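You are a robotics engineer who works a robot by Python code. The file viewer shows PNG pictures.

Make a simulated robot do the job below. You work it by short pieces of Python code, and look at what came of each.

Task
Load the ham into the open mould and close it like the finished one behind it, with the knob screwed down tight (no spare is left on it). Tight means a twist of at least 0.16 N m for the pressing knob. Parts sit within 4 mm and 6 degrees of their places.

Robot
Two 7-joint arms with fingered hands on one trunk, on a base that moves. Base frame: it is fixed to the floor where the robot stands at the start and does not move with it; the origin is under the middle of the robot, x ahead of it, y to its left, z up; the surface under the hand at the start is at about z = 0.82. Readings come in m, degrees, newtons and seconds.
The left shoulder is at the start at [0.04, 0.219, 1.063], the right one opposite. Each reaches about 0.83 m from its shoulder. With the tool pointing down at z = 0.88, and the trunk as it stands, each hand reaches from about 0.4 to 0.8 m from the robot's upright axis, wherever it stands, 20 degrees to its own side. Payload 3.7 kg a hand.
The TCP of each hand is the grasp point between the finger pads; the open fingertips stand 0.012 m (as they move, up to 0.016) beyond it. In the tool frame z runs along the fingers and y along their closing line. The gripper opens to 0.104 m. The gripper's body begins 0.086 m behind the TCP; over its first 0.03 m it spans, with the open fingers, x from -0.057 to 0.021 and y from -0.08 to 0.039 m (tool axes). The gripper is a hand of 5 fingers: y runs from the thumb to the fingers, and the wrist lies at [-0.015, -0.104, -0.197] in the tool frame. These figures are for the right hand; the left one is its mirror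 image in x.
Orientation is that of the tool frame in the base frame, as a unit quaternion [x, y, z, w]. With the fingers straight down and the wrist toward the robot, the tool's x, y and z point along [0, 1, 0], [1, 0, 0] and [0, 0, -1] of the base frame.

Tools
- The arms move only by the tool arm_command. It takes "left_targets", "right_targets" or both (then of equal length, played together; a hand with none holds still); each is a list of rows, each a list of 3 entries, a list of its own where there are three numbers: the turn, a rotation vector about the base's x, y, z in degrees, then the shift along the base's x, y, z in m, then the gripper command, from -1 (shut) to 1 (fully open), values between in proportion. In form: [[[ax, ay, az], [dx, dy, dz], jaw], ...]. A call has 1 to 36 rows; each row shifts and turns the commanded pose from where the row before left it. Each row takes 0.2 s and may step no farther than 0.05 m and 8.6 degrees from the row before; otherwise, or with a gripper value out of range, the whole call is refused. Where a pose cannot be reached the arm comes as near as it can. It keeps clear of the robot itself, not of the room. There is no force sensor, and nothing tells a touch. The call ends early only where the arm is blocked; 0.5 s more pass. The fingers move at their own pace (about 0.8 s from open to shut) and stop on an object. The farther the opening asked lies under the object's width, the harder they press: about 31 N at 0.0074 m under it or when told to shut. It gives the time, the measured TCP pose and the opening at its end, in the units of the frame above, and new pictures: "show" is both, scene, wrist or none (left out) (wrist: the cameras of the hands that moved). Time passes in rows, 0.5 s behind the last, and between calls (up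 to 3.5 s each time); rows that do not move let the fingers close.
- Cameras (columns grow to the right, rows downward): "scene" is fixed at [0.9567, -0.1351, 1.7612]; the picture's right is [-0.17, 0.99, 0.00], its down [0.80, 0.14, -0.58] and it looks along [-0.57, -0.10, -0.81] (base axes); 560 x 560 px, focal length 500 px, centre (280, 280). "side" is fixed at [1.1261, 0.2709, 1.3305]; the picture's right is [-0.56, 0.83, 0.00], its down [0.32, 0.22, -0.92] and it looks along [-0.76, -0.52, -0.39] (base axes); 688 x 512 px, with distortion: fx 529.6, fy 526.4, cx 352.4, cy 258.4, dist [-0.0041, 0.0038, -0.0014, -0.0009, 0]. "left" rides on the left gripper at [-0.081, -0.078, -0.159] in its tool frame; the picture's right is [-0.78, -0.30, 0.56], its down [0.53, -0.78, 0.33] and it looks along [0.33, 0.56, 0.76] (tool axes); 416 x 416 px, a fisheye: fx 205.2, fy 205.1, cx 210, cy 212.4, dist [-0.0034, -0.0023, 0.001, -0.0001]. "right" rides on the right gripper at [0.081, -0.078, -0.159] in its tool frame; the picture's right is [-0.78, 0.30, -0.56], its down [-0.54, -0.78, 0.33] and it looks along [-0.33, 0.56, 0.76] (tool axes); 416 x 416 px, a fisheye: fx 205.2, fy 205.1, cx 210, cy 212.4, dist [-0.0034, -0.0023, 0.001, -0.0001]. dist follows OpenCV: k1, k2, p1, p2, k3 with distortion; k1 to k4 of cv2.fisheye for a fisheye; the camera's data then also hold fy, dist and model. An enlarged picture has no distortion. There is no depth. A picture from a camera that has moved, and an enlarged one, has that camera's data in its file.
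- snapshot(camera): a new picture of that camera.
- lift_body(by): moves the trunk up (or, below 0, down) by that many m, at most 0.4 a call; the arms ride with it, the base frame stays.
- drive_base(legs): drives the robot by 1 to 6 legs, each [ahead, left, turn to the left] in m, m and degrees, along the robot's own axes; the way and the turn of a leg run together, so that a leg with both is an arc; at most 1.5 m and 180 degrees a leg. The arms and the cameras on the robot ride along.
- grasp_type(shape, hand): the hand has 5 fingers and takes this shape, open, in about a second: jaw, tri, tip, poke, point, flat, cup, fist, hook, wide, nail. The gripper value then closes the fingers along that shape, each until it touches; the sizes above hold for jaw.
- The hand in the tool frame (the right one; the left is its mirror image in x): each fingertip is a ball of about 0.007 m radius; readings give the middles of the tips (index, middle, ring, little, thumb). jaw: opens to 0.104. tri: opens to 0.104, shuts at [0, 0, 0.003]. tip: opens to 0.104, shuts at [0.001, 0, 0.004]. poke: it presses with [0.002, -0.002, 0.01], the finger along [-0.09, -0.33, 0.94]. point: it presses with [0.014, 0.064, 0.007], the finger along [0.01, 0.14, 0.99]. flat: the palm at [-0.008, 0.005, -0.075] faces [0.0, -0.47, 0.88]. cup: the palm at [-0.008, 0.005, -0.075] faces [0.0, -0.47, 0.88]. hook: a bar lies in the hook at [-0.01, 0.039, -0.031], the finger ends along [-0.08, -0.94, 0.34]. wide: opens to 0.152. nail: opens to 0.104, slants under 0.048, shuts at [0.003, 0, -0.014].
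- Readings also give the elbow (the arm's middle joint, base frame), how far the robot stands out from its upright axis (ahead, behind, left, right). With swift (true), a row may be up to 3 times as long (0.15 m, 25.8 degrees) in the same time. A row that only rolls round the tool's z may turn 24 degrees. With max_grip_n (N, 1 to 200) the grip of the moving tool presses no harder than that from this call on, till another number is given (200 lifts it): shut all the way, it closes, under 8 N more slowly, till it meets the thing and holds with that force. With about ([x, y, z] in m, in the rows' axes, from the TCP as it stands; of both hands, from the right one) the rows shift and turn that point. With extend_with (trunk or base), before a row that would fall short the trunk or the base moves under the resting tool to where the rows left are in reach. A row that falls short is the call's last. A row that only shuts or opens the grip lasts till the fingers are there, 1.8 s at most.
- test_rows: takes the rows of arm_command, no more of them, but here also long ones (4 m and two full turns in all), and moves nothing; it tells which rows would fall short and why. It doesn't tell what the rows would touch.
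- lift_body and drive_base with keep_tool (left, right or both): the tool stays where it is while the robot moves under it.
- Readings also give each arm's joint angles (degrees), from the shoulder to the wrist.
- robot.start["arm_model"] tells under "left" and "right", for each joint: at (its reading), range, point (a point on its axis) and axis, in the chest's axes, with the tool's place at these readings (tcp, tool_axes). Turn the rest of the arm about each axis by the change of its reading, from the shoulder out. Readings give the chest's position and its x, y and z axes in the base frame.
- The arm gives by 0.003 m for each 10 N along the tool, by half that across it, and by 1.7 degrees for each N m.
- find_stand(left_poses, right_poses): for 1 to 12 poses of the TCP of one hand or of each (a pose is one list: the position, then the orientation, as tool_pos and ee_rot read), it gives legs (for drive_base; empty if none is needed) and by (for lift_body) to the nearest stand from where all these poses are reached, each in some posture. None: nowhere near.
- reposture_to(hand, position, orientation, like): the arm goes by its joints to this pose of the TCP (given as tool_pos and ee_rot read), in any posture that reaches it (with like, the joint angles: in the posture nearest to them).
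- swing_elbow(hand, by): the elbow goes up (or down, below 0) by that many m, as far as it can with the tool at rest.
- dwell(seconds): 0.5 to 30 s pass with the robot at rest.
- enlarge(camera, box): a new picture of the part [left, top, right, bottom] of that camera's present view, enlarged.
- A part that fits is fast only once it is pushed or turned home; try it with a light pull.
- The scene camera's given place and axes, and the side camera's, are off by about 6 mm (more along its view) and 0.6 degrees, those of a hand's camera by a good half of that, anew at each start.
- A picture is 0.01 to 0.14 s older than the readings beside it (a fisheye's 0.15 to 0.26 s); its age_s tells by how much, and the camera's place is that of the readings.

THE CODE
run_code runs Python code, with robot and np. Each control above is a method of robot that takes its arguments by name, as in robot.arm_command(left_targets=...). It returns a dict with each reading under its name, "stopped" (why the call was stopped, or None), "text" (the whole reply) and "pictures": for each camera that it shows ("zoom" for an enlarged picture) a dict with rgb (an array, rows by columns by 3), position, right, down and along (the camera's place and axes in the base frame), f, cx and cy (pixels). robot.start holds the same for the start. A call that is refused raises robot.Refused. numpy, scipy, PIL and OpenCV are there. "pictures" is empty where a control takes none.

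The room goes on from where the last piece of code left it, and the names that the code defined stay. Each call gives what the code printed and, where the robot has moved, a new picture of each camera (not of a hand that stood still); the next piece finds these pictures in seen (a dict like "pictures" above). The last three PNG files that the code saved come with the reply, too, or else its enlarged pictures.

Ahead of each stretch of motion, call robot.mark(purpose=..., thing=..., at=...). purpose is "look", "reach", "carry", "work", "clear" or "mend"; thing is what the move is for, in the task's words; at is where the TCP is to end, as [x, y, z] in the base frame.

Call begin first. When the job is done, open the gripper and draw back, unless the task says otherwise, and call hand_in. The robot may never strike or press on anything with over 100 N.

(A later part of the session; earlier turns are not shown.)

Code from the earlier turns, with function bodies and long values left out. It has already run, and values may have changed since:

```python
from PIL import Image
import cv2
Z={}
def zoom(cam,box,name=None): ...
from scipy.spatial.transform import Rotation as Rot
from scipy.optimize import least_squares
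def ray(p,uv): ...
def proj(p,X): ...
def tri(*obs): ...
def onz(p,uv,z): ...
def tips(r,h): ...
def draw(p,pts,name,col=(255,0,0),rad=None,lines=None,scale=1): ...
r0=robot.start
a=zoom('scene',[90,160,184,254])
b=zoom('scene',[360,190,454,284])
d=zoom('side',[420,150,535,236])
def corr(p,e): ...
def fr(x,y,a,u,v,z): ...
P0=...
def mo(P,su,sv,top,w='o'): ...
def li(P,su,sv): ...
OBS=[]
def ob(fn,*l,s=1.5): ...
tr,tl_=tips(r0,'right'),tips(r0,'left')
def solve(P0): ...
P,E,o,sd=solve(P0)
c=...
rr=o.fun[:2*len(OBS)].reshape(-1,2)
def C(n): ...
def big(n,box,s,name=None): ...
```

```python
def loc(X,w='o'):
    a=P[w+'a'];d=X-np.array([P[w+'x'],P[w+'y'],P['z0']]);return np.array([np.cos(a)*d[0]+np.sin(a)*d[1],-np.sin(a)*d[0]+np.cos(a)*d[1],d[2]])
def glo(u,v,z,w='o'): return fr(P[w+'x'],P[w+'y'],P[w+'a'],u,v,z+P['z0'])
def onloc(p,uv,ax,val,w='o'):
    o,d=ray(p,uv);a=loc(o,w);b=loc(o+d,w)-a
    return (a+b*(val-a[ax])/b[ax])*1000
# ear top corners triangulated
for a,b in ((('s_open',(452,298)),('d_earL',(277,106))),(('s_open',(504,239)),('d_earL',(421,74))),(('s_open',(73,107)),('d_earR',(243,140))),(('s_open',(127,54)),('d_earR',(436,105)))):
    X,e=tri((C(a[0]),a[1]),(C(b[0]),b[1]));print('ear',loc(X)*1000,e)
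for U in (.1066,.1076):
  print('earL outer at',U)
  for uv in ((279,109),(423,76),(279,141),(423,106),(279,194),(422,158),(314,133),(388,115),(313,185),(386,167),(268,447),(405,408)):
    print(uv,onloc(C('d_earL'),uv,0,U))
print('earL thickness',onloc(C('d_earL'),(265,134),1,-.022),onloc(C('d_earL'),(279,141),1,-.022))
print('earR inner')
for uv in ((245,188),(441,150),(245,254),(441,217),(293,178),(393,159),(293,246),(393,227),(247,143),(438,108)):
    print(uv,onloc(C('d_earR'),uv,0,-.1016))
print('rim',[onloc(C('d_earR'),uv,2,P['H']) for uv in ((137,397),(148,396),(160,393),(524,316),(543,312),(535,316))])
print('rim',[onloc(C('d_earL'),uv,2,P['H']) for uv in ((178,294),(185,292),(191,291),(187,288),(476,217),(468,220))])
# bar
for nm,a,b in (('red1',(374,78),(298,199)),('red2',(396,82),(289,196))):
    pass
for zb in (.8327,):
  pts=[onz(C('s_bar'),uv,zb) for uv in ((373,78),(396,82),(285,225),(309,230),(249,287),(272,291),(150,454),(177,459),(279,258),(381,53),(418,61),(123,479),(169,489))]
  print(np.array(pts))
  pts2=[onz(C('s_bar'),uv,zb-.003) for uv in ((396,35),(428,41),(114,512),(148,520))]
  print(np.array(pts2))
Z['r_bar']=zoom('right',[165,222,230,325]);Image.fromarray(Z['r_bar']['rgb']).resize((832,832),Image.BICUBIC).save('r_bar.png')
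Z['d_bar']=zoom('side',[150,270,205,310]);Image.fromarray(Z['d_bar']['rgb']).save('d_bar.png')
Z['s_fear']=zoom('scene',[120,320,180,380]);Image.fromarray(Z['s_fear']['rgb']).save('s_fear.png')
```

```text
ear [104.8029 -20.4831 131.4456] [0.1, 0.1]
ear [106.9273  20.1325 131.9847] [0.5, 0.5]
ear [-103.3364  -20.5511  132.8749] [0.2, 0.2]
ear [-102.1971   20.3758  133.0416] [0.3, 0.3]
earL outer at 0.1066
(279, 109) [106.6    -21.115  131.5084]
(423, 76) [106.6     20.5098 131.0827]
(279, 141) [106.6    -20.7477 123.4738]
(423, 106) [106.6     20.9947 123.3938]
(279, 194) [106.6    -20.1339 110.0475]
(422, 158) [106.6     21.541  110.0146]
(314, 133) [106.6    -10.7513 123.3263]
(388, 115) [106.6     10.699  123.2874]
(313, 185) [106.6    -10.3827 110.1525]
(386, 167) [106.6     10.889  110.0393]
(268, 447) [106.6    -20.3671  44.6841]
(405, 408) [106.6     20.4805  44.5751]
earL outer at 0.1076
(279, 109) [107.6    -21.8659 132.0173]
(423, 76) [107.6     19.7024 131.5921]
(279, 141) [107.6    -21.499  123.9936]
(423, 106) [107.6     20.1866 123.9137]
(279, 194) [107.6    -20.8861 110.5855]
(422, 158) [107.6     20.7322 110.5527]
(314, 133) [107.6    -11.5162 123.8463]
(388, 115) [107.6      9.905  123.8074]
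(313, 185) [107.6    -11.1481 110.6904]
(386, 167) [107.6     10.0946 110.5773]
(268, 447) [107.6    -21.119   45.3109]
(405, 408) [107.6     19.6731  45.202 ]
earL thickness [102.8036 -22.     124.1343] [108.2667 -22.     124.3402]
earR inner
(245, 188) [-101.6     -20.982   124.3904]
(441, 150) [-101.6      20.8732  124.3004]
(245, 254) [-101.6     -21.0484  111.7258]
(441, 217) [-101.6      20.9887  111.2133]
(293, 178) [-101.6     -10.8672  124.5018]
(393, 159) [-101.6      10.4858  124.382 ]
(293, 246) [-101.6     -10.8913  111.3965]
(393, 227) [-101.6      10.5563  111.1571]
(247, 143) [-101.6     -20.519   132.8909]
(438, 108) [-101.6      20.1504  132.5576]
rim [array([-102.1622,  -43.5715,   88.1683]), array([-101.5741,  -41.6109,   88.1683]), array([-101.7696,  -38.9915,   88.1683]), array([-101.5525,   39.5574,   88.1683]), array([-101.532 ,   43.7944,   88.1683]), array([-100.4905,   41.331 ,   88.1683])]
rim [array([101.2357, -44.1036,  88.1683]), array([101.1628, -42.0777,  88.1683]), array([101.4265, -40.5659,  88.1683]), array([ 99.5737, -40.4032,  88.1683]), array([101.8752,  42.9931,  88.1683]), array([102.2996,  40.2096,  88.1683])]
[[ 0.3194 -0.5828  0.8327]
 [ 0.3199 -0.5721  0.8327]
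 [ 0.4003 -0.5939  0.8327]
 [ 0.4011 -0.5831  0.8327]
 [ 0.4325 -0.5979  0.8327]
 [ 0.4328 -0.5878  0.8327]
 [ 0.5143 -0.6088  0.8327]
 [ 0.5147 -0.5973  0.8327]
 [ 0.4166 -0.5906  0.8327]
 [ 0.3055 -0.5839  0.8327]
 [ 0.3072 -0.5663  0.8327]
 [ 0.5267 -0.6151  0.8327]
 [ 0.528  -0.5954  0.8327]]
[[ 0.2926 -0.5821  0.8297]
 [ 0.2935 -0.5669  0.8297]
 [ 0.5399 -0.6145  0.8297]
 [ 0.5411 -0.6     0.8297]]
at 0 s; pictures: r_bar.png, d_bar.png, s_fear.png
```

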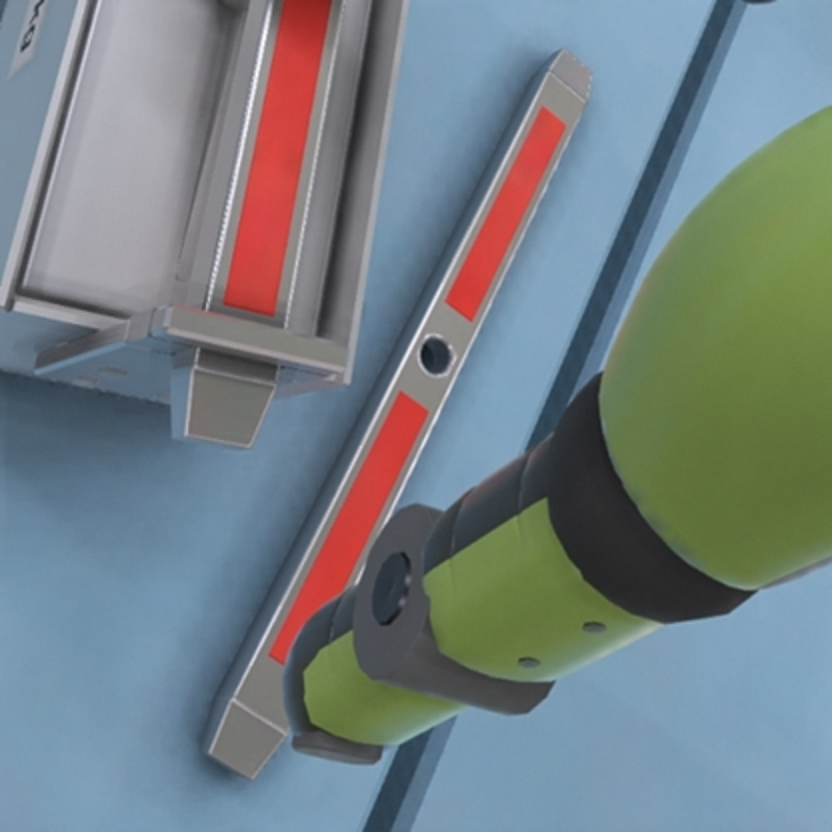

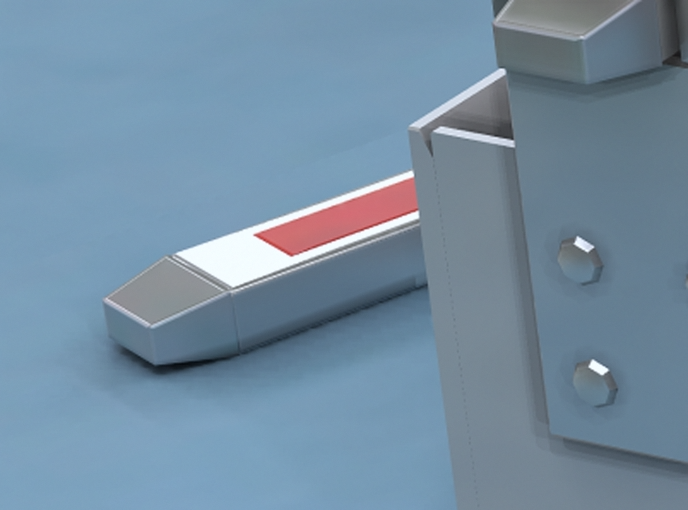

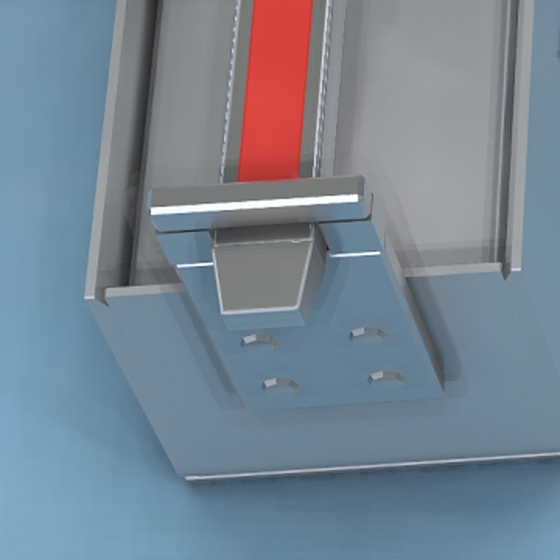

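```python
# ham: string corners
sb=[(163,149),(207,151),(250,155),(293,158),(335,161),(379,166),(421,171)]
sf=[(163,252),(208,254),(252,258),(296,261),(340,264),(384,271),(428,275)]
sl=[(148,314),(190,319),(232,324),(275,328),(318,331),(360,335),(400,338)]
db=[(236,93),(280,104),(324,115),(371,128),(418,141),(465,154),(515,168)]
df=[(189,145),(234,156),(281,169),(330,183),(378,197),(430,211),(481,226)]
dl=[(178,266),(222,281),(266,296),(313,311),(361,326),(410,342),(461,356)]
for nm,A,B in (('back',sb,db),('front',sf,df),('low',sl,dl)):
    for a,b in zip(A,B): print(nm,*tri((C('s_ham'),a),(C('d_ham'),b)))
# table edge
sc=corr(r0['pictures']['scene'],E['s'])
for uv in ((170,194),(330,228),(559,277),(0,455),(140,230),(5,465),(280,555)): print(uv,onz(sc,uv,P['z0']))
# bar thickness
print([tri((C('s_bar'),a),(C('d_bar'),b),(C('r_bar'),np.array(c)/2)) for a,b,c in (((150,454),(254,235),(565,121)),((177,459),(291,254),(543,106)),((123,479),(169,256),(586,100)),((165,488),(226,291),(549,71)),((114,512),(105,299),(593,74)),((146,520),(150,326),(562,49)))])
print([tri((C('s_bar'),a),(C('r_bar'),np.array(c)/2)) for a,c in (((279,258),(436,355)),((396,82),(269,657)),((396,35),(253,778)),((428,41),(209,753)),((285,225),(429,409)),((309,230),(401,391)))])
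Z['d_knob2']=zoom('side',[68,295,124,347]);Image.fromarray(Z['d_knob2']['rgb']).save('d_knob2.png')
Z['d_fknob']=zoom('side',[208,222,258,275]);Image.fromarray(Z['d_fknob']['rgb']).save('d_fknob.png')
```

```text
back [ 0.3552 -0.0562  0.8919] [1.0, 1.0]
back [ 0.3534 -0.033   0.8924] [1.4, 1.4]
back [ 0.353  -0.0101  0.8934] [1.5, 1.5]
back [0.3506 0.013  0.8926] [1.6, 1.6]
back [0.3483 0.0356 0.8917] [1.6, 1.6]
back [0.3485 0.0586 0.8926] [1.8, 1.8]
back [0.3473 0.0814 0.892 ] [1.4, 1.4]
front [ 0.4203 -0.0511  0.8939] [0.3, 0.3]
front [ 0.4189 -0.0283  0.8951] [0.2, 0.2]
front [ 0.4176 -0.0056  0.8952] [0.1, 0.1]
front [0.4152 0.0172 0.8945] [0.0, 0.0]
front [0.4135 0.0396 0.8943] [0.4, 0.4]
front [0.4138 0.0627 0.8951] [0.5, 0.5]
front [0.4125 0.0852 0.8949] [0.4, 0.4]
low [ 0.4211 -0.0509  0.8277] [0.5, 0.5]
low [ 0.4204 -0.0279  0.8277] [0.5, 0.5]
low [ 0.4201 -0.0052  0.828 ] [0.7, 0.7]
low [0.4191 0.018  0.8283] [0.8, 0.8]
low [0.4174 0.041  0.8285] [1.1, 1.1]
low [0.416  0.0638 0.8282] [1.0, 1.0]
low [0.4137 0.0859 0.8282] [0.3, 0.3]
(170, 194) [ 0.0718 -0.5684  0.8207]
(330, 228) [ 0.121  -0.1414  0.8207]
(559, 277) [0.1843 0.3992 0.8207]
(0, 455) [ 0.7732 -0.6854  0.8207]
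(140, 230) [ 0.2045 -0.6061  0.8207]
(5, 465) [ 0.7885 -0.6678  0.8207]
(280, 555) [ 0.8508 -0.1489  0.8207]
[(array([ 0.5142, -0.6085,  0.8332]), [0.3, 0.5, 0.3]), (array([ 0.5146, -0.5978,  0.8329]), [0.5, 0.2, 0.7]), (array([ 0.5266, -0.6146,  0.8327]), [0.5, 0.6, 0.2]), (array([ 0.5284, -0.5967,  0.8325]), [0.7, 0.5, 0.4]), (array([ 0.5395, -0.6148,  0.8298]), [0.5, 0.6, 0.7]), (array([ 0.5413, -0.6002,  0.83  ]), [0.4, 0.3, 0.2])]
[(array([ 0.4168, -0.5907,  0.833 ]), [0.2, 0.2]), (array([ 0.32  , -0.5725,  0.8329]), [0.4, 0.4]), (array([ 0.2924, -0.5824,  0.8294]), [0.2, 0.2]), (array([ 0.2938, -0.5671,  0.8303]), [0.4, 0.4]), (array([ 0.4005, -0.5941,  0.8333]), [0.4, 0.4]), (array([ 0.4014, -0.5831,  0.8334]), [0.3, 0.3])]
at 0 s; pictures: d_knob2.png, d_fknob.png
```

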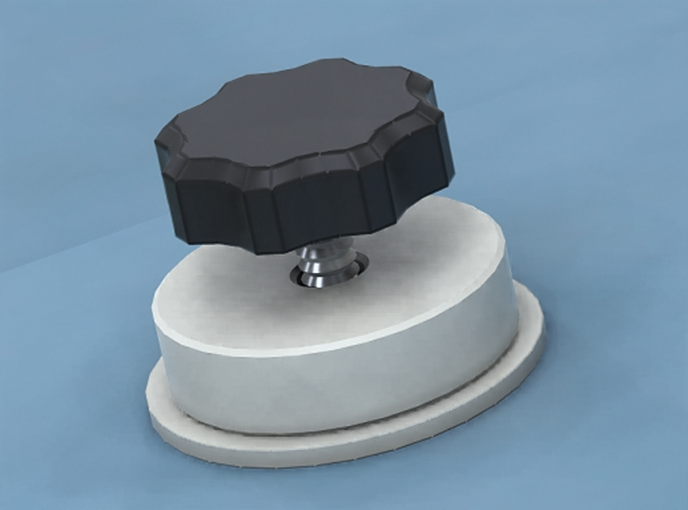

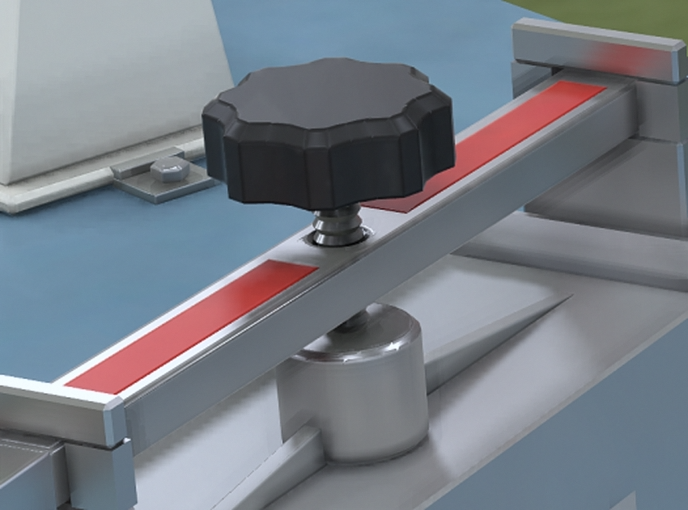

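```python
def boxlines(f,u0,u1,v0,v1,z0,z1):
    c=[[[f(u,v,z) for z in (z0,z1)] for v in (v0,v1)] for u in (u0,u1)]
    L=[]
    for i in (0,1):
        for j in (0,1):
            L+=[(c[0][i][j],c[1][i][j]),(c[i][0][j],c[i][1][j]),(c[i][j][0],c[i][j][1])]
    return L
def circ(c,r,n=48):
    a=np.linspace(0,2*np.pi,n+1);p=[np.array(c)+r*np.array([np.cos(t),np.sin(t),0]) for t in a];return list(zip(p[:-1],p[1:]))
def hcat(ims):
    h=max(i.shape[0] for i in ims);return np.hstack([np.pad(i,((0,h-i.shape[0]),(0,0),(0,0))) for i in ims])
ham=dict(x=.3835,y=.0152,a=np.radians(93.3))
f=lambda u,v,z:fr(ham['x'],ham['y'],ham['a'],u,v,z)
L=boxlines(f,-.095,.095,-.036,.036,.8235,.895)
Image.fromarray(hcat([draw(C(n),[],None,(0,255,0),lines=L,scale=s) for n,s in (('s_ham',1),('d_ham',1),('l_ham',1.4))])).save('o1.png')
k=np.array([P['kx'],P['ky'],P['kz']])
L=circ(k-[0,0,.002],.025)+circ(k-[0,0,.016],.025)+circ(k,.021)+circ([k[0],k[1],.8207+.023],.029)+circ([k[0],k[1],.8207],.033)+circ([k[0],k[1],.8207+.023],.004)
k2=np.array([P['fx'],P['fy'],P['fkz']])
L2=circ(k2-[0,0,.002],.025)+circ(k2-[0,0,.016],.025)+circ(k2,.021)+circ([k2[0],k2[1],.8207+.124],.005)+circ([k2[0],k2[1],.8207+.103],.015)+circ([k2[0],k2[1],.8207+.078],.015)
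Image.fromarray(hcat([draw(C('d_knob2'),[],None,(0,255,0),lines=L),draw(C('s_knob'),[],None,(0,255,0),lines=L),draw(C('d_fknob'),[],None,(0,255,0),lines=L2)])).save('o2.png')
b=np.array([P['lx'],P['ly'],P['z0']])
L=circ(b+[0,0,.029],.015)+circ(b+[0,0,.004],.015)
Image.fromarray(hcat([draw(C(n),[],None,(0,255,0),lines=L) for n in ('s_lid','d_lid')])).save('o3.png')
```

```text
at 0 s; pictures: o1.png, o2.png, o3.png
```

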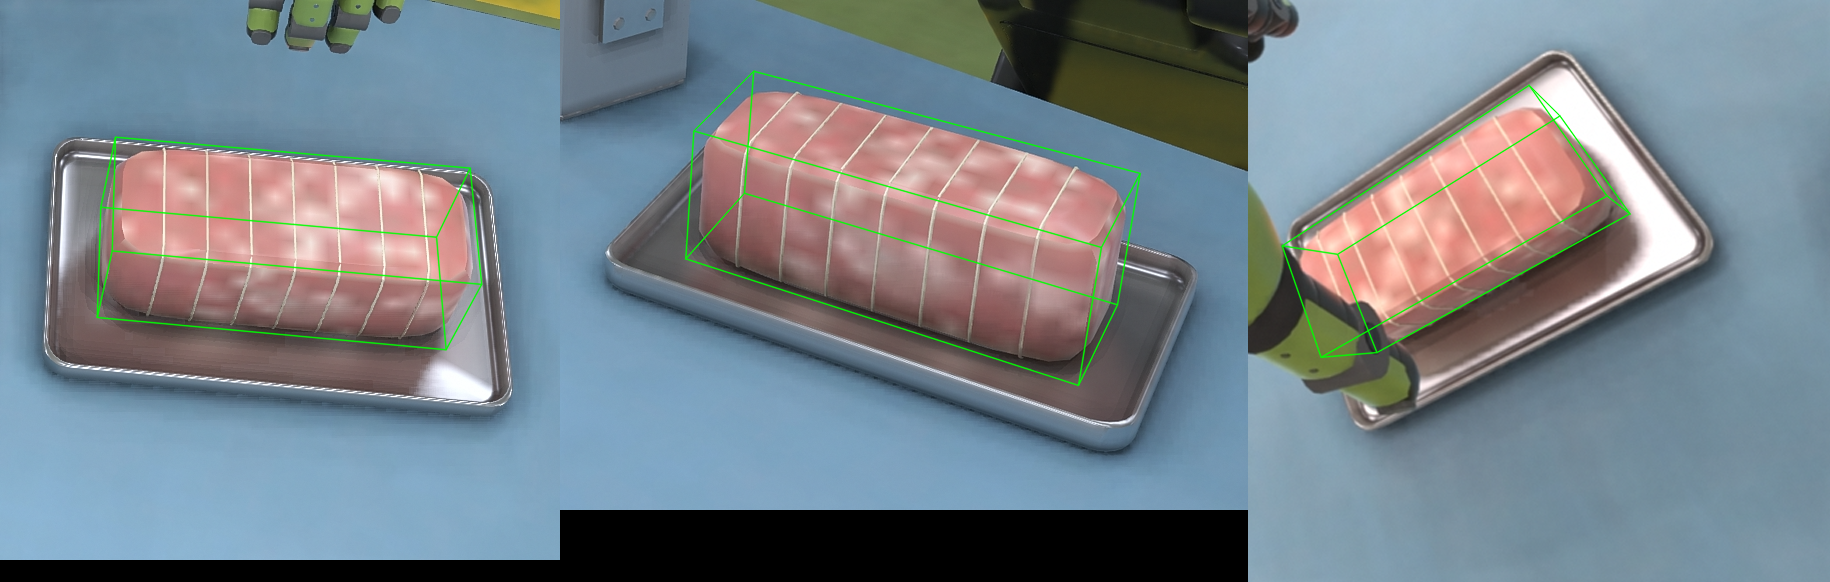

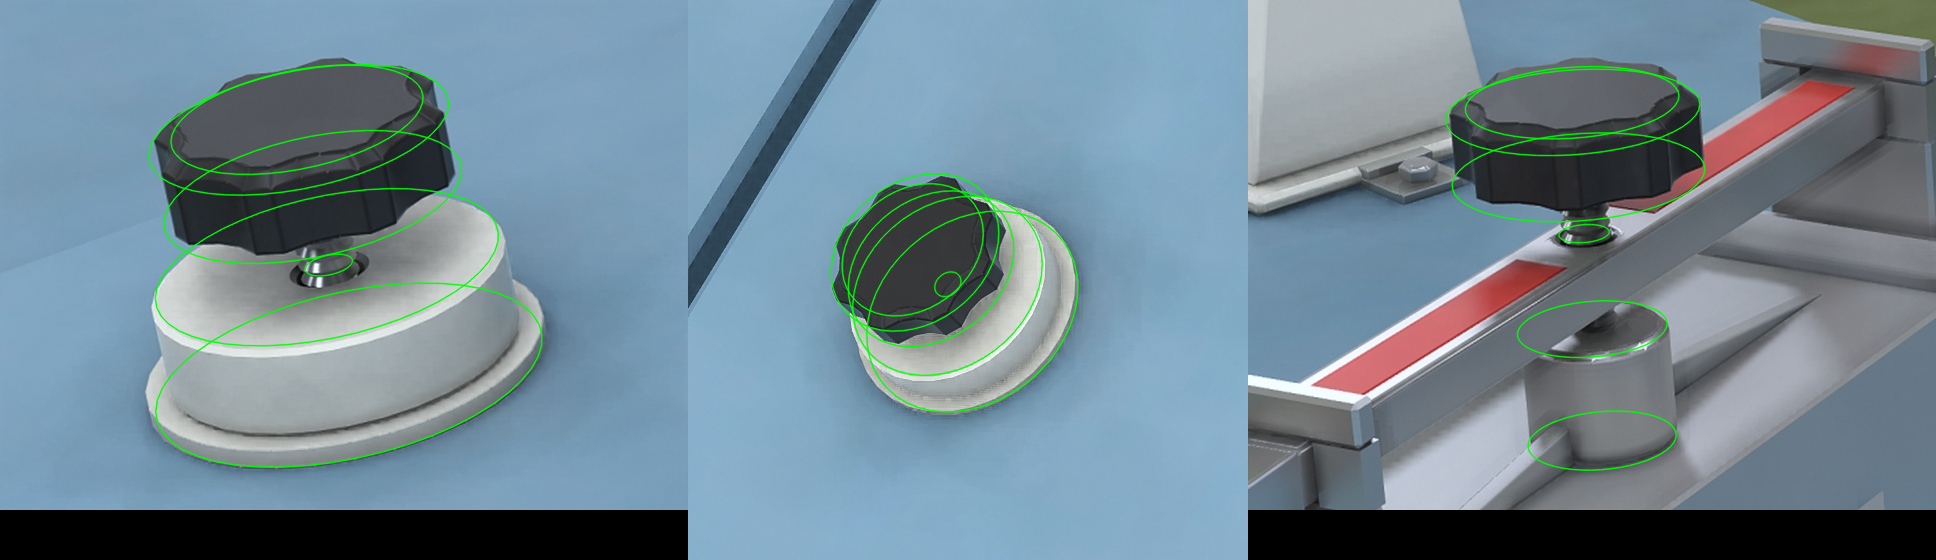

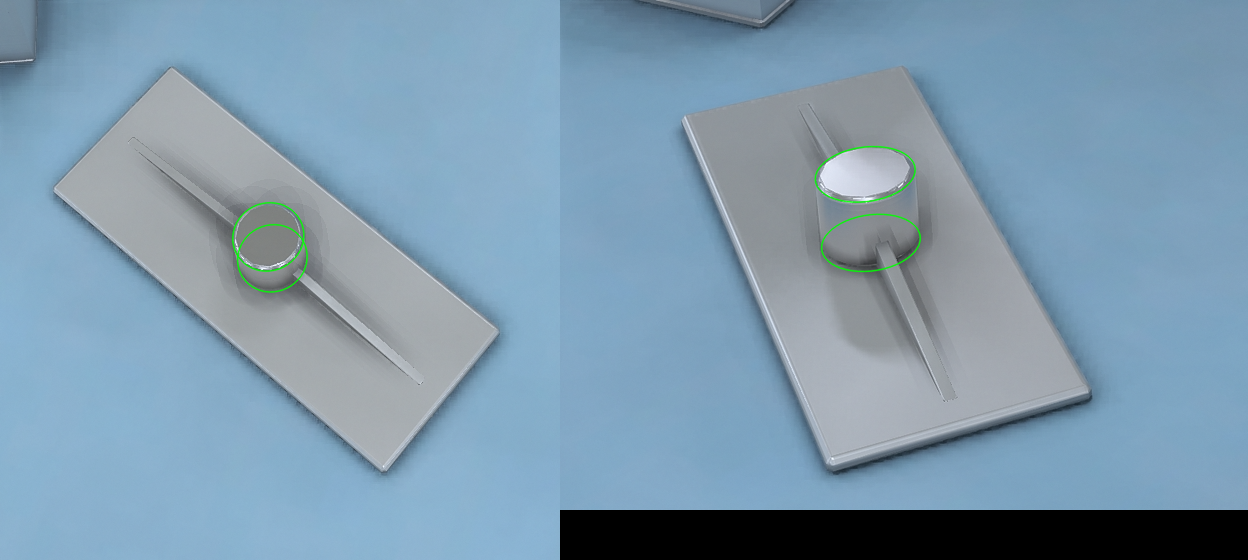

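```python
AM=r0['arm_model']
R0=Rot.from_quat([2**-.5,2**-.5,0,0])
def Ryaw(yaw): return Rot.from_euler('z',yaw,degrees=True)*R0
def rod(a,t):
    K=np.array([[0,-a[2],a[1]],[a[2],0,-a[0]],[-a[1],a[0],0]]);return np.eye(3)+np.sin(t)*K+(1-np.cos(t))*K@K
ARM={}
for h in ('left','right'):
    m=AM[h];ax=np.array(m['axis']);ax/=np.linalg.norm(ax,axis=1)[:,None]
    U,_,Vt=np.linalg.svd(np.array(m['tool_axes']).T)
    ARM[h]=dict(at=np.radians(m['at']),lo=np.radians(np.array(m['range'])[:,0]),hi=np.radians(np.array(m['range'])[:,1]),pt=np.array(m['point']),ax=ax,tcp=np.array(m['tcp']),R=U@Vt)
def fk(h,q):
    m=ARM[h];R=np.eye(3);t=np.zeros(3);pts=[];axs=[]
    for i in range(7):
        pts.append(R@m['pt'][i]+t);axs.append(R@m['ax'][i])
        Ri=rod(m['ax'][i],q[i]-m['at'][i]);t=t+R@(m['pt'][i]-Ri@m['pt'][i]);R=R@Ri
    return R@m['tcp']+t,R@m['R'],np.array(pts),np.array(axs)
def ik(h,p,Rm,q0,stand=(0,0,0,1.062),n=80,center=0.05):
    m=ARM[h];B=rod([0,0,1],np.radians(stand[2]));p=B.T@(np.array(p)-[stand[0],stand[1],stand[3]]);Rm=B.T@Rm
    q=np.array(q0,float);mid=(m['lo']+m['hi'])/2;half=(m['hi']-m['lo'])/2
    for it in range(n):
        x,R,pts,axs=fk(h,q)
        e=np.r_[p-x,.2*Rot.from_matrix(Rm@R.T).as_rotvec()]
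        J=np.vstack([np.cross(axs,x-pts).T,.2*axs.T])
        Ji=J.T@np.linalg.inv(J@J.T+1e-4*np.eye(6))
        dq=Ji@e
        if it<n-15: dq+=(np.eye(7)-Ji@J)@(-((q-mid)/half)**5/half*center*4)
        s=np.abs(dq).max()
        if s>.3:dq*=.3/s
        q=np.clip(q+dq,m['lo'],m['hi'])
    x,R,pts,axs=fk(h,q)
    err=np.linalg.norm(np.r_[p-x,.2*Rot.from_matrix(Rm@R.T).as_rotvec()])
    return q,err,np.degrees(np.minimum(q-m['lo'],m['hi']-q).min()),B@pts[3]+[stand[0],stand[1],stand[3]]
moa=np.degrees(P['oa'])
PO={'hamL':('left',[.3835,.015,.887],3.3),'mouL':('left',[P['ox'],P['oy'],.921],moa-90),'mouLup':('left',[P['ox'],P['oy'],1.03],moa-90),
'lidR':('right',[P['lx'],P['ly'],.843],np.degrees(P['la'])-90),'lidL':('left',[P['lx'],P['ly'],.843],np.degrees(P['la'])-90),
'mouR':('right',[P['ox'],P['oy'],.921],moa-90),'mouRup':('right',[P['ox'],P['oy'],.99],moa-90),'mouR2':('right',[P['ox'],P['oy'],.94],moa+90),
'barR':('right',[P['bx'],P['by'],.832],82.6),'barR2':('right',[P['bx'],P['by'],.832],-97.4),'knobR':('right',[P['kx'],P['ky'],.87],0),'knobR2':('right',[P['kx'],P['ky'],.87],-30)}
for st in ((0,0,0,1.062),(0,0,0,1.2),(-.1,-.2,0,1.15),(-.1,-.3,0,1.15),(-.1,-.3,0,1.22)):
    print(st)
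    for k,(h,p,y) in PO.items():
        q,e,mg,el=ik(h,p,Ryaw(y).as_matrix(),ARM[h]['at'],st)
        print('  ',k,np.degrees(q).round(),round(e,4),round(mg),el.round(2))
```

```text
(0, 0, 0, 1.062)
   hamL [ 110.   18. -104.  127.   67.  -87.  114.] 0.0 17 [0.33 0.3  1.17]
   mouL [115. -23. -91.  89.  75. -82. 100.] 0.0676 0 [0.3  0.08 1.18]
   mouLup [137. -23. -86.  81.  97. -77.  89.] 0.0327 0 [0.23 0.08 1.27]
   lidR [-66. 147.  46.  81.  75. -55.  87.] 0.011 0 [ 0.3  -0.38  1.16]
   lidL [ 86. -23. -88.  19.  68. -54.  27.] 0.1284 0 [0.32 0.08 1.04]
   mouR [  -9.   86.   35.  144.   77. -103.   90.] 0.1143 0 [ 0.05 -0.53  1.05]
   mouRup [ 25. 112.  17. 144. 100. -86.  88.] 0.0733 0 [ 0.01 -0.51  1.18]
   mouR2 [ -31.  119.   33.  120.  145.  -93. -116.] 0.0 19 [ 0.14 -0.49  1.19]
   barR [  81.   54.  -50.    8.   86. -112. -125.] 0.0005 3 [ 0.24 -0.47  1.05]
   barR2 [  49.   74.  -46.   89.   44. -104.  102.] 0.0 11 [ 0.12 -0.52  1.01]
   knobR [-66. 142.  54.   2. 153. -58. -44.] 0.2758 0 [ 0.28 -0.4   1.16]
   knobR2 [-66. 145.  39.   7. 139. -50.   0.] 0.2411 0 [ 0.29 -0.39  1.16]
(0, 0, 0, 1.2)
   hamL [  80.   19. -106.  122.   38.  -93.  112.] 0.0 22 [0.34 0.3  1.14]
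   mouL [ 65. -23. -94.  88.  30. -98.  88.] 0.0691 0 [0.3  0.08 1.08]
   mouLup [106. -23. -92.  90.  67. -86. 101.] 0.0749 0 [0.31 0.08 1.28]
   lidR [-66. 147.  32.  78.  64. -40. 108.] 0.1487 0 [ 0.29 -0.38  1.3 ]
   lidL [  75.  -23. -118.   24.   77.  -35.   41.] 0.1118 0 [0.31 0.08 1.12]
   mouR [-30.  59.   2. 144.  16. -99.  74.] 0.1332 0 [-0.02 -0.49  1.05]
   mouRup [ -33.   75.   29.  144.   45. -102.   86.] 0.1563 0 [ 0.01 -0.53  1.13]
   mouR2 [  60.   71.  -68.  121.  114. -100. -106.] 0.0 15 [ 0.15 -0.51  1.15]
   barR [  53.   52.  -15.   19.   71. -104. -127.] 0.0231 11 [ 0.21 -0.46  1.1 ]
   barR2 [ 21.  55. -17.  80.  20. -96.  96.] 0.0 19 [ 0.12 -0.47  1.04]
   knobR [-66. 133.  42.  23. 164. -40. -48.] 0.3278 0 [ 0.25 -0.44  1.28]
   knobR2 [-66. 142.  24.  21. 156. -31.   1.] 0.3319 0 [ 0.28 -0.4   1.29]
(-0.1, -0.2, 0, 1.15)
   hamL [ 74.  56. -83. 119.  44. -74.  71.] 0.0 25 [0.13 0.27 1.1 ]
   mouL [ 93.   9. -99. 121.  51. -82.  94.] 0.0 23 [0.26 0.05 1.16]
   mouLup [112.  11. -93. 119.  72. -79.  90.] 0.0 25 [0.23 0.06 1.27]
   lidR [-66. 147.  52.  64.  74. -57. 103.] 0.351 0 [ 0.2  -0.58  1.25]
   lidL [ 76. -20. -85.   2.  88. -41. -12.] 0.054 0 [ 0.22 -0.1   1.08]
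   mouR [-66. 147.  66. 136.  65. -92. 141.] 0.0892 0 [ 0.19 -0.57  1.26]
   mouRup [-66. 147.  78. 135.  76. -99. 132.] 0.0542 0 [ 0.19 -0.57  1.26]
   mouR2 [ -66.  147.   59.   98.  146.  -74. -107.] 0.0507 0 [ 0.2  -0.57  1.25]
   barR [ 56.  49. -45.  51.  99. -89. -89.] 0.0 26 [ 0.13 -0.65  1.04]
   barR2 [-66. 147.  28.  80.  93. -71. 141.] 0.0515 0 [ 0.19 -0.58  1.25]
   knobR [-66. 147.  38.  28. 151. -35. -17.] 0.2835 0 [ 0.19 -0.58  1.25]
   knobR2 [-66. 147.  36.  19. 126. -39.  34.] 0.3533 0 [ 0.19 -0.58  1.25]
(-0.1, -0.3, 0, 1.15)
   hamL [ 68.  71. -77. 115.  50. -63.  56.] 0.0 29 [0.06 0.21 1.11]
   mouL [ 88.  30. -96. 135.  47. -82.  85.] 0.0 9 [0.22 0.06 1.14]
   mouLup [108.  31. -90. 133.  71. -80.  82.] 0.0 11 [0.21 0.07 1.24]
   lidR [-66. 147.  56.  67.  71. -64. 112.] 0.4328 0 [ 0.2  -0.68  1.25]
   lidL [ 78. -11. -77.   2.  89. -44. -24.] 0.0194 0 [ 0.24 -0.16  1.09]
   mouR [-66. 147.  72. 129.  72. -97. 150.] 0.2096 0 [ 0.19 -0.67  1.26]
   mouRup [ -66.  147.   82.  127.   80. -102.  142.] 0.1791 0 [ 0.19 -0.67  1.26]
   mouR2 [-66. 147.  66.  93. 146. -70. -99.] 0.1473 0 [ 0.19 -0.67  1.26]
   barR [ 52.  47. -46.  69.  97. -81. -73.] 0.0 34 [ 0.13 -0.74  1.02]
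   barR2 [-66. 147.  40.  83.  92. -81. 151.] 0.104 0 [ 0.19 -0.68  1.25]
   knobR [-66. 147.  42.  28. 139. -33.   0.] 0.3395 0 [ 0.2  -0.68  1.25]
   knobR2 [-66. 147.  40.  31. 108. -41.  57.] 0.3443 0 [ 0.19 -0.68  1.25]
(-0.1, -0.3, 0, 1.22)
   hamL [ 60.  68. -80. 111.  40. -55.  61.] 0.0 33 [0.06 0.21 1.15]
   mouL [ 72.  31. -96. 131.  32. -82.  81.] 0.0 13 [0.21 0.07 1.13]
   mouLup [ 96.  30. -94. 135.  56. -81.  85.] 0.0 9 [0.22 0.06 1.25]
   lidR [-66. 147.  51.  69.  67. -59. 121.] 0.4724 0 [ 0.2  -0.68  1.32]
   lidL [ 71.  -9. -87.   6.  98. -36. -25.] 0.0363 4 [ 0.23 -0.15  1.12]
   mouR [-66. 147.  63. 130.  62. -94. 158.] 0.2566 0 [ 0.19 -0.67  1.33]
   mouRup [-66. 147.  72. 129.  72. -97. 150.] 0.2102 0 [ 0.19 -0.67  1.33]
   mouR2 [ -66.  147.   58.   94.  146.  -61. -104.] 0.1815 0 [ 0.2  -0.67  1.32]
   barR [ 46.  41. -43.  61.  93. -78. -81.] 0.0 37 [ 0.13 -0.72  1.06]
   barR2 [-66. 147.  34.  81.  92. -72. 155.] 0.1701 0 [ 0.19 -0.68  1.32]
   knobR [-66. 147.  34.  35. 143. -22.   1.] 0.3614 0 [ 0.19 -0.68  1.32]
   knobR2 [-66. 147.  33.  39. 103. -33.  68.] 0.3657 0 [ 0.19 -0.68  1.32]
at 0 s; pictures: none, as the robot has not moved
```

```python
import time
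SEED={'right':[np.radians(s) for s in ([50,45,-45,80,60,-80,0],[50,45,-45,80,60,-80,100],[50,45,-45,80,90,-80,-100],[70,30,-70,100,50,-80,0])],
      'left':[np.radians(s) for s in ([80,30,-90,100,50,-80,80],[50,45,-45,80,60,-80,0],[50,45,-45,80,90,-80,-100])]}
def bik(h,p,yaw,st):
    best=None
    for s in SEED[h]:
        r=ik(h,p,Ryaw(yaw).as_matrix(),s,st,n=45)
        sc_=r[2] if r[1]<.002 else -1000*r[1]
        if best is None or sc_>best[0]: best=(sc_,r)
        if sc_>15: break
    return best
PO['knobR3']=('right',[P['kx'],P['ky'],.87],20)
t=time.time()
print(list(PO))
for st in ((0,0,0,1.1),(-.1,-.15,0,1.1),(-.1,-.25,0,1.1),(-.15,-.2,0,1.1),(-.15,-.25,0,1.1),(-.15,-.25,-10,1.1),(-.1,-.2,-15,1.1),(-.05,-.35,0,1.1),(-.05,-.35,10,1.1),(-.1,-.25,0,1.2)):
    print(st,[int(bik(h,p,y,st)[0]) for k,(h,p,y) in PO.items()])
print(time.time()-t)
for h in ARM:
    x,R,pts,axs=fk(h,ARM[h]['at']);print(np.linalg.norm(pts[3]-pts[1]),np.linalg.norm(pts[5]-pts[3]))
def pose(p,yaw): return list(map(float,p))+list(map(float,Ryaw(yaw).as_quat()))
r=robot.find_stand(left_poses=[pose(*PO[k][1:]) for k in ('hamL','mouL','mouLup')],right_poses=[pose(*PO[k][1:]) for k in ('lidR','mouR','mouRup','barR')]);print(r['text'])
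r=robot.find_stand(left_poses=[pose(*PO[k][1:]) for k in ('hamL','mouL','mouLup')],right_poses=[pose(*PO[k][1:]) for k in ('lidR','mouR','mouRup','barR','knobR')]);print(r['text'])
```

```text
['hamL', 'mouL', 'mouLup', 'lidR', 'lidL', 'mouR', 'mouRup', 'mouR2', 'barR', 'barR2', 'knobR', 'knobR2', 'knobR3']
(0, 0, 0, 1.1) [17, -76, -45, 27, -130, -168, -87, 6, -2, 17, -58, -35, -85]
(-0.1, -0.15, 0, 1.1) [24, 23, 25, 19, -54, 3, 6, 14, 17, 6, -80, -65, -100]
(-0.1, -0.25, 0, 1.1) [24, 15, 20, -20, -20, 16, 17, 16, 26, 4, -53, -46, -71]
(-0.15, -0.2, 0, 1.1) [35, 30, 32, -48, -82, 14, 16, 12, 18, 6, -106, -99, -132]
(-0.15, -0.25, 0, 1.1) [36, 23, 28, -61, -71, 15, 15, 14, 23, 4, -99, -91, -120]
(-0.15, -0.25, -10, 1.1) [27, 15, 21, -113, -30, 16, 16, 11, -2, 7, -142, -127, -158]
(-0.1, -0.2, -15, 1.1) [11, 11, 17, -106, 35, 17, 18, 13, 17, 7, -115, -107, -140]
(-0.05, -0.35, 0, 1.1) [21, -32, 2, -48, 40, 14, 16, 22, 35, 6, 25, 17, -4]
(-0.05, -0.35, 10, 1.1) [28, 2, 8, 14, 18, 18, 17, 23, 42, 4, 47, 36, 41]
(-0.1, -0.25, 0, 1.2) [29, 17, 15, -36, -41, 8, 15, 20, 32, 7, -74, -60, -82]
12.934219598770142
0.31785433770832827 0.29345045578427714
0.3177782560213962 0.2933943591823128
legs: [[0.0, -0.225, 0.0]]
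by: 0.0
legs: [[0.0, -0.225, 0.0]]
by: 0.0
at 0 s; pictures: scene, side
```

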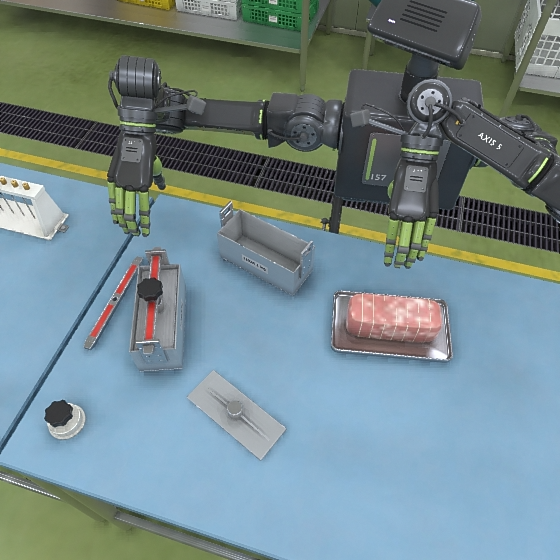

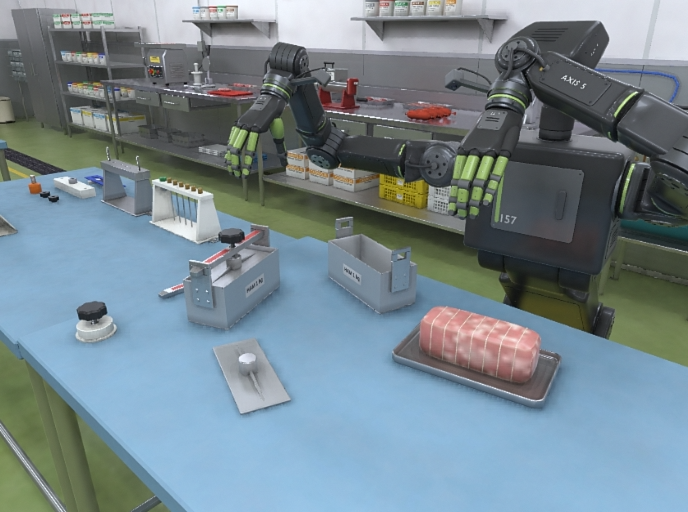

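```python
a=zoom('left',[220,300,416,416],'l_base');print(a['f'])
b=zoom('right',[10,290,210,416],'r_base')
c=zoom('side',[440,240,688,400],'d_base')
```

```text
198.8
at 0 s; pictures: l_base.png, r_base.png, d_base.png
```

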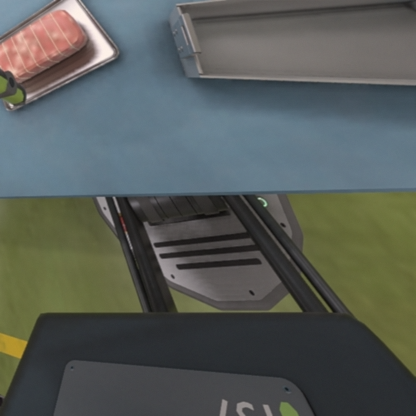

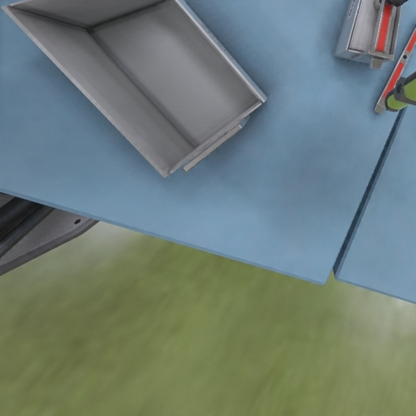

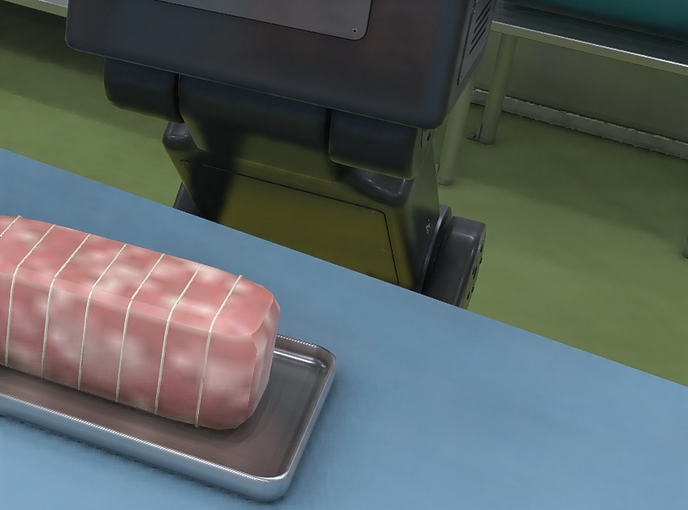

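```python
b=zoom('scene',[0,420,140,560],'s_leg')
c=zoom('side',[0,330,240,512],'d_leg')
c=zoom('scene',[100,150,360,260],'s_near')
```

```text
at 0 s; pictures: s_leg.png, d_leg.png, s_near.png
```

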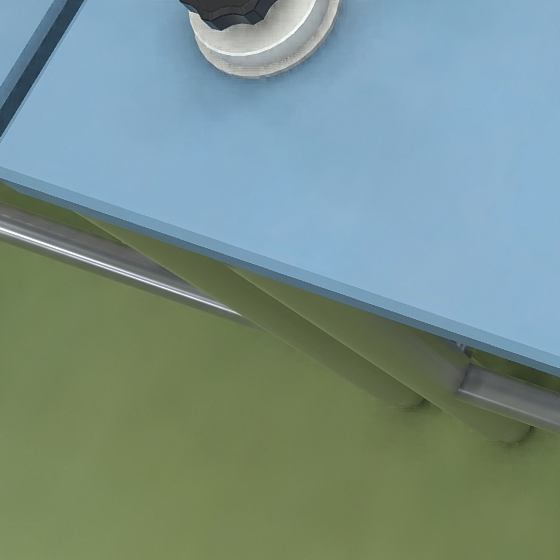

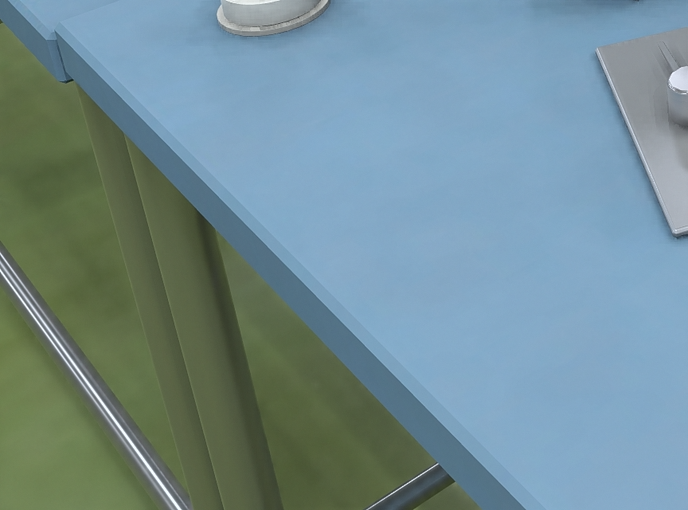

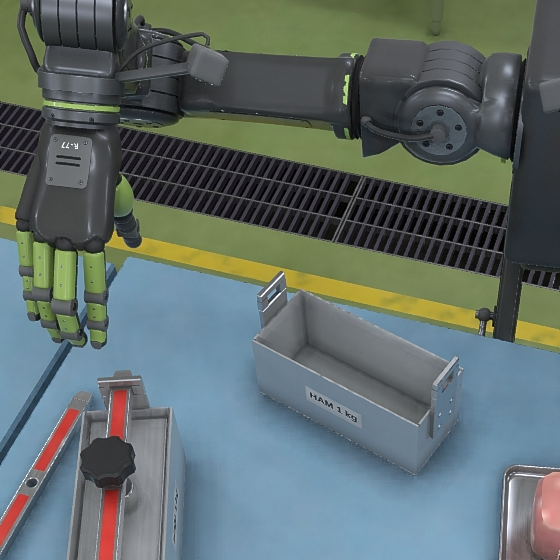

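```python
print('legs',onz(C('s_leg'),(508,425),0),onz(C('s_leg'),(403,392),0))
print('far corner',onz(C('d_leg'),(58,28),.8207),onz(C('d_leg'),(545,505),.8207))
print('near corner',onz(C('r_base'),(323,277),.8207),onz(C('r_base'),(0,188),.8207),onz(C('l_base'),(0,195),.8207),onz(C('l_base'),(416,187),.8207))
for z in (.2,.3):
    print(z,[onz(C('l_base'),uv,z).round(3) for uv in ((225,308),(272,307),(302,245),(287,193),(95,197),(165,283))])
print('chest front', [onz(C('l_base'),uv,.93).round(3) for uv in ((40,313),(350,313))])
def rng(h,st,z=.975,y0=None):
    best=(0,0,0,0)
    for y0 in ([60,120] if h=='right' else [-60,-120]):
      s,(q0,e,mg,el)=bik(h,[P['ox'],P['oy'],z],y0,st)
      if s<0: continue
      out=[]
      for d in (-15,15):
        q=q0;y=y0
        while abs(y-y0)<360:
            q2,e,mg,el=ik(h,[P['ox'],P['oy'],z],Ryaw(y+d).as_matrix(),q,st,n=22)
            if e>.002 or np.abs(q2-q).max()>.7: break
            q=q2;y+=d
        out.append(y)
      return out
keys=['hamL','mouL','mouLup','lidR','mouR','mouRup','mouR2','barR','knobR','knobR2']
print(keys)
for st in ((-.03,-.2,0,1.1),(-.05,-.2,0,1.1),(-.07,-.17,0,1.1),(-.07,-.17,-7,1.1),(-.1,-.17,0,1.1),(-.03,-.25,0,1.1),(-.03,-.25,-7,1.1),(-.05,-.25,0,1.1),(-.05,-.25,0,1.18),(-.1,-.17,0,1.2)):
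    print(st,[int(bik(*PO[k],st)[0]) for k in keys],rng('right',st),rng('left',st))
```

```text
legs [ 0.7562 -0.6578  0.    ] [ 0.7467 -0.7494  0.    ]
far corner [ 0.7871 -0.6783  0.8207] [ 0.8544 -0.1324  0.8207]
near corner [ 0.0812 -0.5892  0.8207] [ 0.1218 -0.2378  0.8207] [0.1818 0.2119 0.8207] [ 0.1201 -0.2595  0.8207]
0.2 [array([-0.277,  0.039,  0.2  ]), array([-0.276, -0.064,  0.2  ]), array([-0.181, -0.208,  0.2  ]), array([-0.09 , -0.259,  0.2  ]), array([-0.026,  0.252,  0.2  ]), array([-0.232,  0.157,  0.2  ])]
0.3 [array([-0.224,  0.025,  0.3  ]), array([-0.223, -0.068,  0.3  ]), array([-0.137, -0.199,  0.3  ]), array([-0.055, -0.245,  0.3  ]), array([0.003, 0.218, 0.3  ]), array([-0.183,  0.132,  0.3  ])]
chest front [array([0.107, 0.115, 0.93 ]), array([ 0.108, -0.137,  0.93 ])]
['hamL', 'mouL', 'mouLup', 'lidR', 'mouR', 'mouRup', 'mouR2', 'barR', 'knobR', 'knobR2']
(-0.03, -0.2, 0, 1.1) [8, 13, 18, 25, -6, 1, 18, 27, 12, 25] [75, 270] [-270, 75]
(-0.05, -0.2, 0, 1.1) [12, 15, 21, 24, 1, 4, 17, 25, -18, -10] [60, 270] [-270, 75]
(-0.07, -0.17, 0, 1.1) [17, 23, 27, 25, 0, 3, 15, 21, -45, -33] [45, 255] [-210, 60]
(-0.07, -0.17, -7, 1.1) [11, 19, 24, 9, 5, 8, 15, 19, -70, -57] [-120, 255] [-255, 90]
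(-0.1, -0.17, 0, 1.1) [24, 27, 28, 9, 5, 8, 15, 19, -74, -60] [-120, 255] [-195, 60]
(-0.03, -0.25, 0, 1.1) [9, 4, 10, 19, 6, 9, 20, 31, 30, 33] [60, 270] [-270, 105]
(-0.03, -0.25, -7, 1.1) [4, 0, 7, 7, 10, 13, 19, 28, -11, -8] [-105, 270] [-285, 105]
(-0.05, -0.25, 0, 1.1) [13, 7, 13, 15, 9, 12, 19, 29, -4, 5] [-105, 270] [-270, 105]
(-0.05, -0.25, 0, 1.18) [17, 8, 8, 12, 10, 9, 22, 35, -16, -11] [45, 270] [-270, 60]
(-0.1, -0.17, 0, 1.2) [28, 27, 27, -16, 4, 5, 17, 25, -97, -76] [-60, 255] [-225, 60]
at 0 s; pictures: none, as the robot has not moved
```

```python
from scipy.spatial.transform import Slerp
ST={'r':r0};CMD={};JAW={'left':1.,'right':1.};LOG=[]
def meas(h,r=None):
    r=r or ST['r'];return np.array(r[h+'_tool_pos']),Rot.from_quat(r[h+'_ee_rot'])
def sync(h=None):
    for k in ([h] if h else ['left','right']): CMD[k]=meas(k)
sync()
def J(w): return float(np.clip(2*w/.104-1,-1,1))
def yawof(R):
    y=R.apply([0,1,0]);return np.degrees(np.arctan2(y[1],y[0]))
def rep(r,hs=('left','right')):
    ST['r']=r;LOG.append(r)
    print('t',r['time'],'stopped',r['stopped'],'base',r['robot x, y, heading'],'chest z',r['chest position'][2])
    for h in hs:
        p,R=meas(h);print(h,p,'yaw %.2f'%yawof(R),'z',R.apply([0,0,1]),'open',r[h+'_opening'],'q',r[h+'_joint angles'],'\n   err mm',(p-CMD[h][0])*1000,'deg',np.degrees((R*CMD[h][1].inv()).as_rotvec()),'\n   tips',r[h+'_fingertips'])
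def path(h,wps,v=.04,w=8.,blend=.04,ein=2,eout=3,start=None):
    p0,Ra=start or CMD[h];W=[(np.array(p0),Ra,JAW[h])]
    for p,R,j in wps: W.append((np.array(p,float),R if R is not None else W[-1][1],j if j is not None else W[-1][2]))
    sl=Slerp(np.arange(len(W)),Rot.concatenate([x[1] for x in W]));Ps=np.array([x[0] for x in W]);Js=np.array([x[2] for x in W])
    lin=lambda s:np.array([np.interp(s,np.arange(len(W)),Ps[:,i]) for i in range(3)]).T
    s=np.linspace(0,len(W)-1,200*(len(W)-1)+1);pp=lin(s)
    for i in range(1,len(W)-1):
        la,lb=np.linalg.norm(Ps[i]-Ps[i-1]),np.linalg.norm(Ps[i+1]-Ps[i])
        if min(la,lb)<1e-6 or blend<=0: continue
        a,b=min(blend/la,.5),min(blend/lb,.5);A,B=lin(i-a),lin(i+b)
        m=(s>i-a)&(s<i+b);t=np.where(s[m]<i,.5*(s[m]-i+a)/a,.5+.5*(s[m]-i)/b)[:,None]
        pp[m]=(1-t)**2*A+2*t*(1-t)*Ps[i]+t*t*B
    RR=sl(s);c=np.maximum(np.linalg.norm(np.diff(pp,axis=0),axis=1)/v,np.degrees((RR[1:]*RR[:-1].inv()).magnitude())/w)+1e-9
    c=np.r_[0,np.cumsum(c)];n=1
    while True:
        k=np.arange(n);sp=np.minimum(1,np.minimum((k+1)/(ein+1),(n-k)/(eout+1)))
        if sp.sum()>=c[-1]: break
        n+=1
    ss=np.interp(np.cumsum(sp)/sp.sum()*c[-1],c,s)
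    return [(np.array([np.interp(x,s,pp[:,i]) for i in range(3)]),sl(x),float(np.interp(x,np.arange(len(W)),Js))) for x in ss]
def rows_of(h,poses,start=None):
    p,R=start or CMD[h];rows=[]
    for q,S,j in poses:
        rows.append([[float(x) for x in np.degrees((S*R.inv()).as_rotvec())],[float(x) for x in q-p],float(j)]);p,R=q,S
    return rows
def play(show='none',test=False,**kw):
    hs=[h for h in ('left','right') if h in kw];ps={h:list(kw.pop(h)) for h in hs};n=max(len(x) for x in ps.values())
    for h in hs: ps[h]+= [ps[h][-1]]*(n-len(ps[h]))
    if test:
        r=robot.test_rows(**{h+'_targets':rows_of(h,ps[h][:36]) for h in hs});print(n,r['text']);return r
    for i in range(0,n,36):
        r=robot.arm_command(show=show if i+36>=n else 'none',**{h+'_targets':rows_of(h,ps[h][i:i+36]) for h in hs},**kw)
        for h in hs: x=ps[h][i:i+36][-1];CMD[h]=(x[0],x[1]);JAW[h]=x[2]
        if r['stopped']: print(r['text']);break
    rep(r,hs);return r
def grip(h,j,n=1): return [(CMD[h][0],CMD[h][1],j)]*n
hg=np.array([.3835,.0155,.888]);hy=93.3-90
pl=path('left',[(hg+[0,0,.07],Ryaw(hy),J(.096)),(hg,None,None)],v=.035)
play(left=pl,test=True)
robot.mark(purpose='reach',thing='ham',at=list(hg))
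r=robot.grasp_type(shape='tri',hand='left');rep(r,['left'])
r=play(left=pl)
```

```text
9 every row is in reach
left fingertips at the last pose, as now bent (base frame): [[0.441, 0.014, 0.886], [0.441, 0.031, 0.885], [0.441, 0.048, 0.889], [0.437, 0.063, 0.908], [0.323, 0.013, 0.887]]
t 0.9 stopped None base [-0.001, -0.002, -0.2] chest z 1.0622
left [ 0.3585 -0.0277  1.0877] yaw 0.00 z [ 0.  0. -1.] open 0.1023 q [112.3, 9.9, -65.3, 109.3, 82.7, -115.2, 94.6] 
   err mm [-1.5  0.1 -0.4] deg [0. 0. 0.] 
   tips [[-0.0088, 0.0581, 0.0028], [0.0087, 0.0588, 0.0041], [0.0248, -0.0074, -0.0525], [0.0371, -0.0096, -0.0573], [0.0, -0.0593, 0.0017]]
t 3.8 stopped None base [-0.001, -0.002, -0.2] chest z 1.0618
left [0.3834 0.0165 0.8898] yaw 3.08 z [-0.0015  0.0014 -1.    ] open 0.0975 q [103.9, 20.6, -97.1, 127.5, 64.3, -93.1, 110.5] 
   err mm [-0.1  1.   1.8] deg [ 0.0786  0.0833 -0.2212] 
   tips [[-0.0098, 0.0543, 0.003], [0.0089, 0.0555, 0.0045], [0.025, -0.0074, -0.0551], [0.0372, -0.0076, -0.0611], [-0.0009, -0.0567, 0.0028]]
at 4 s; pictures: scene, left, side
```

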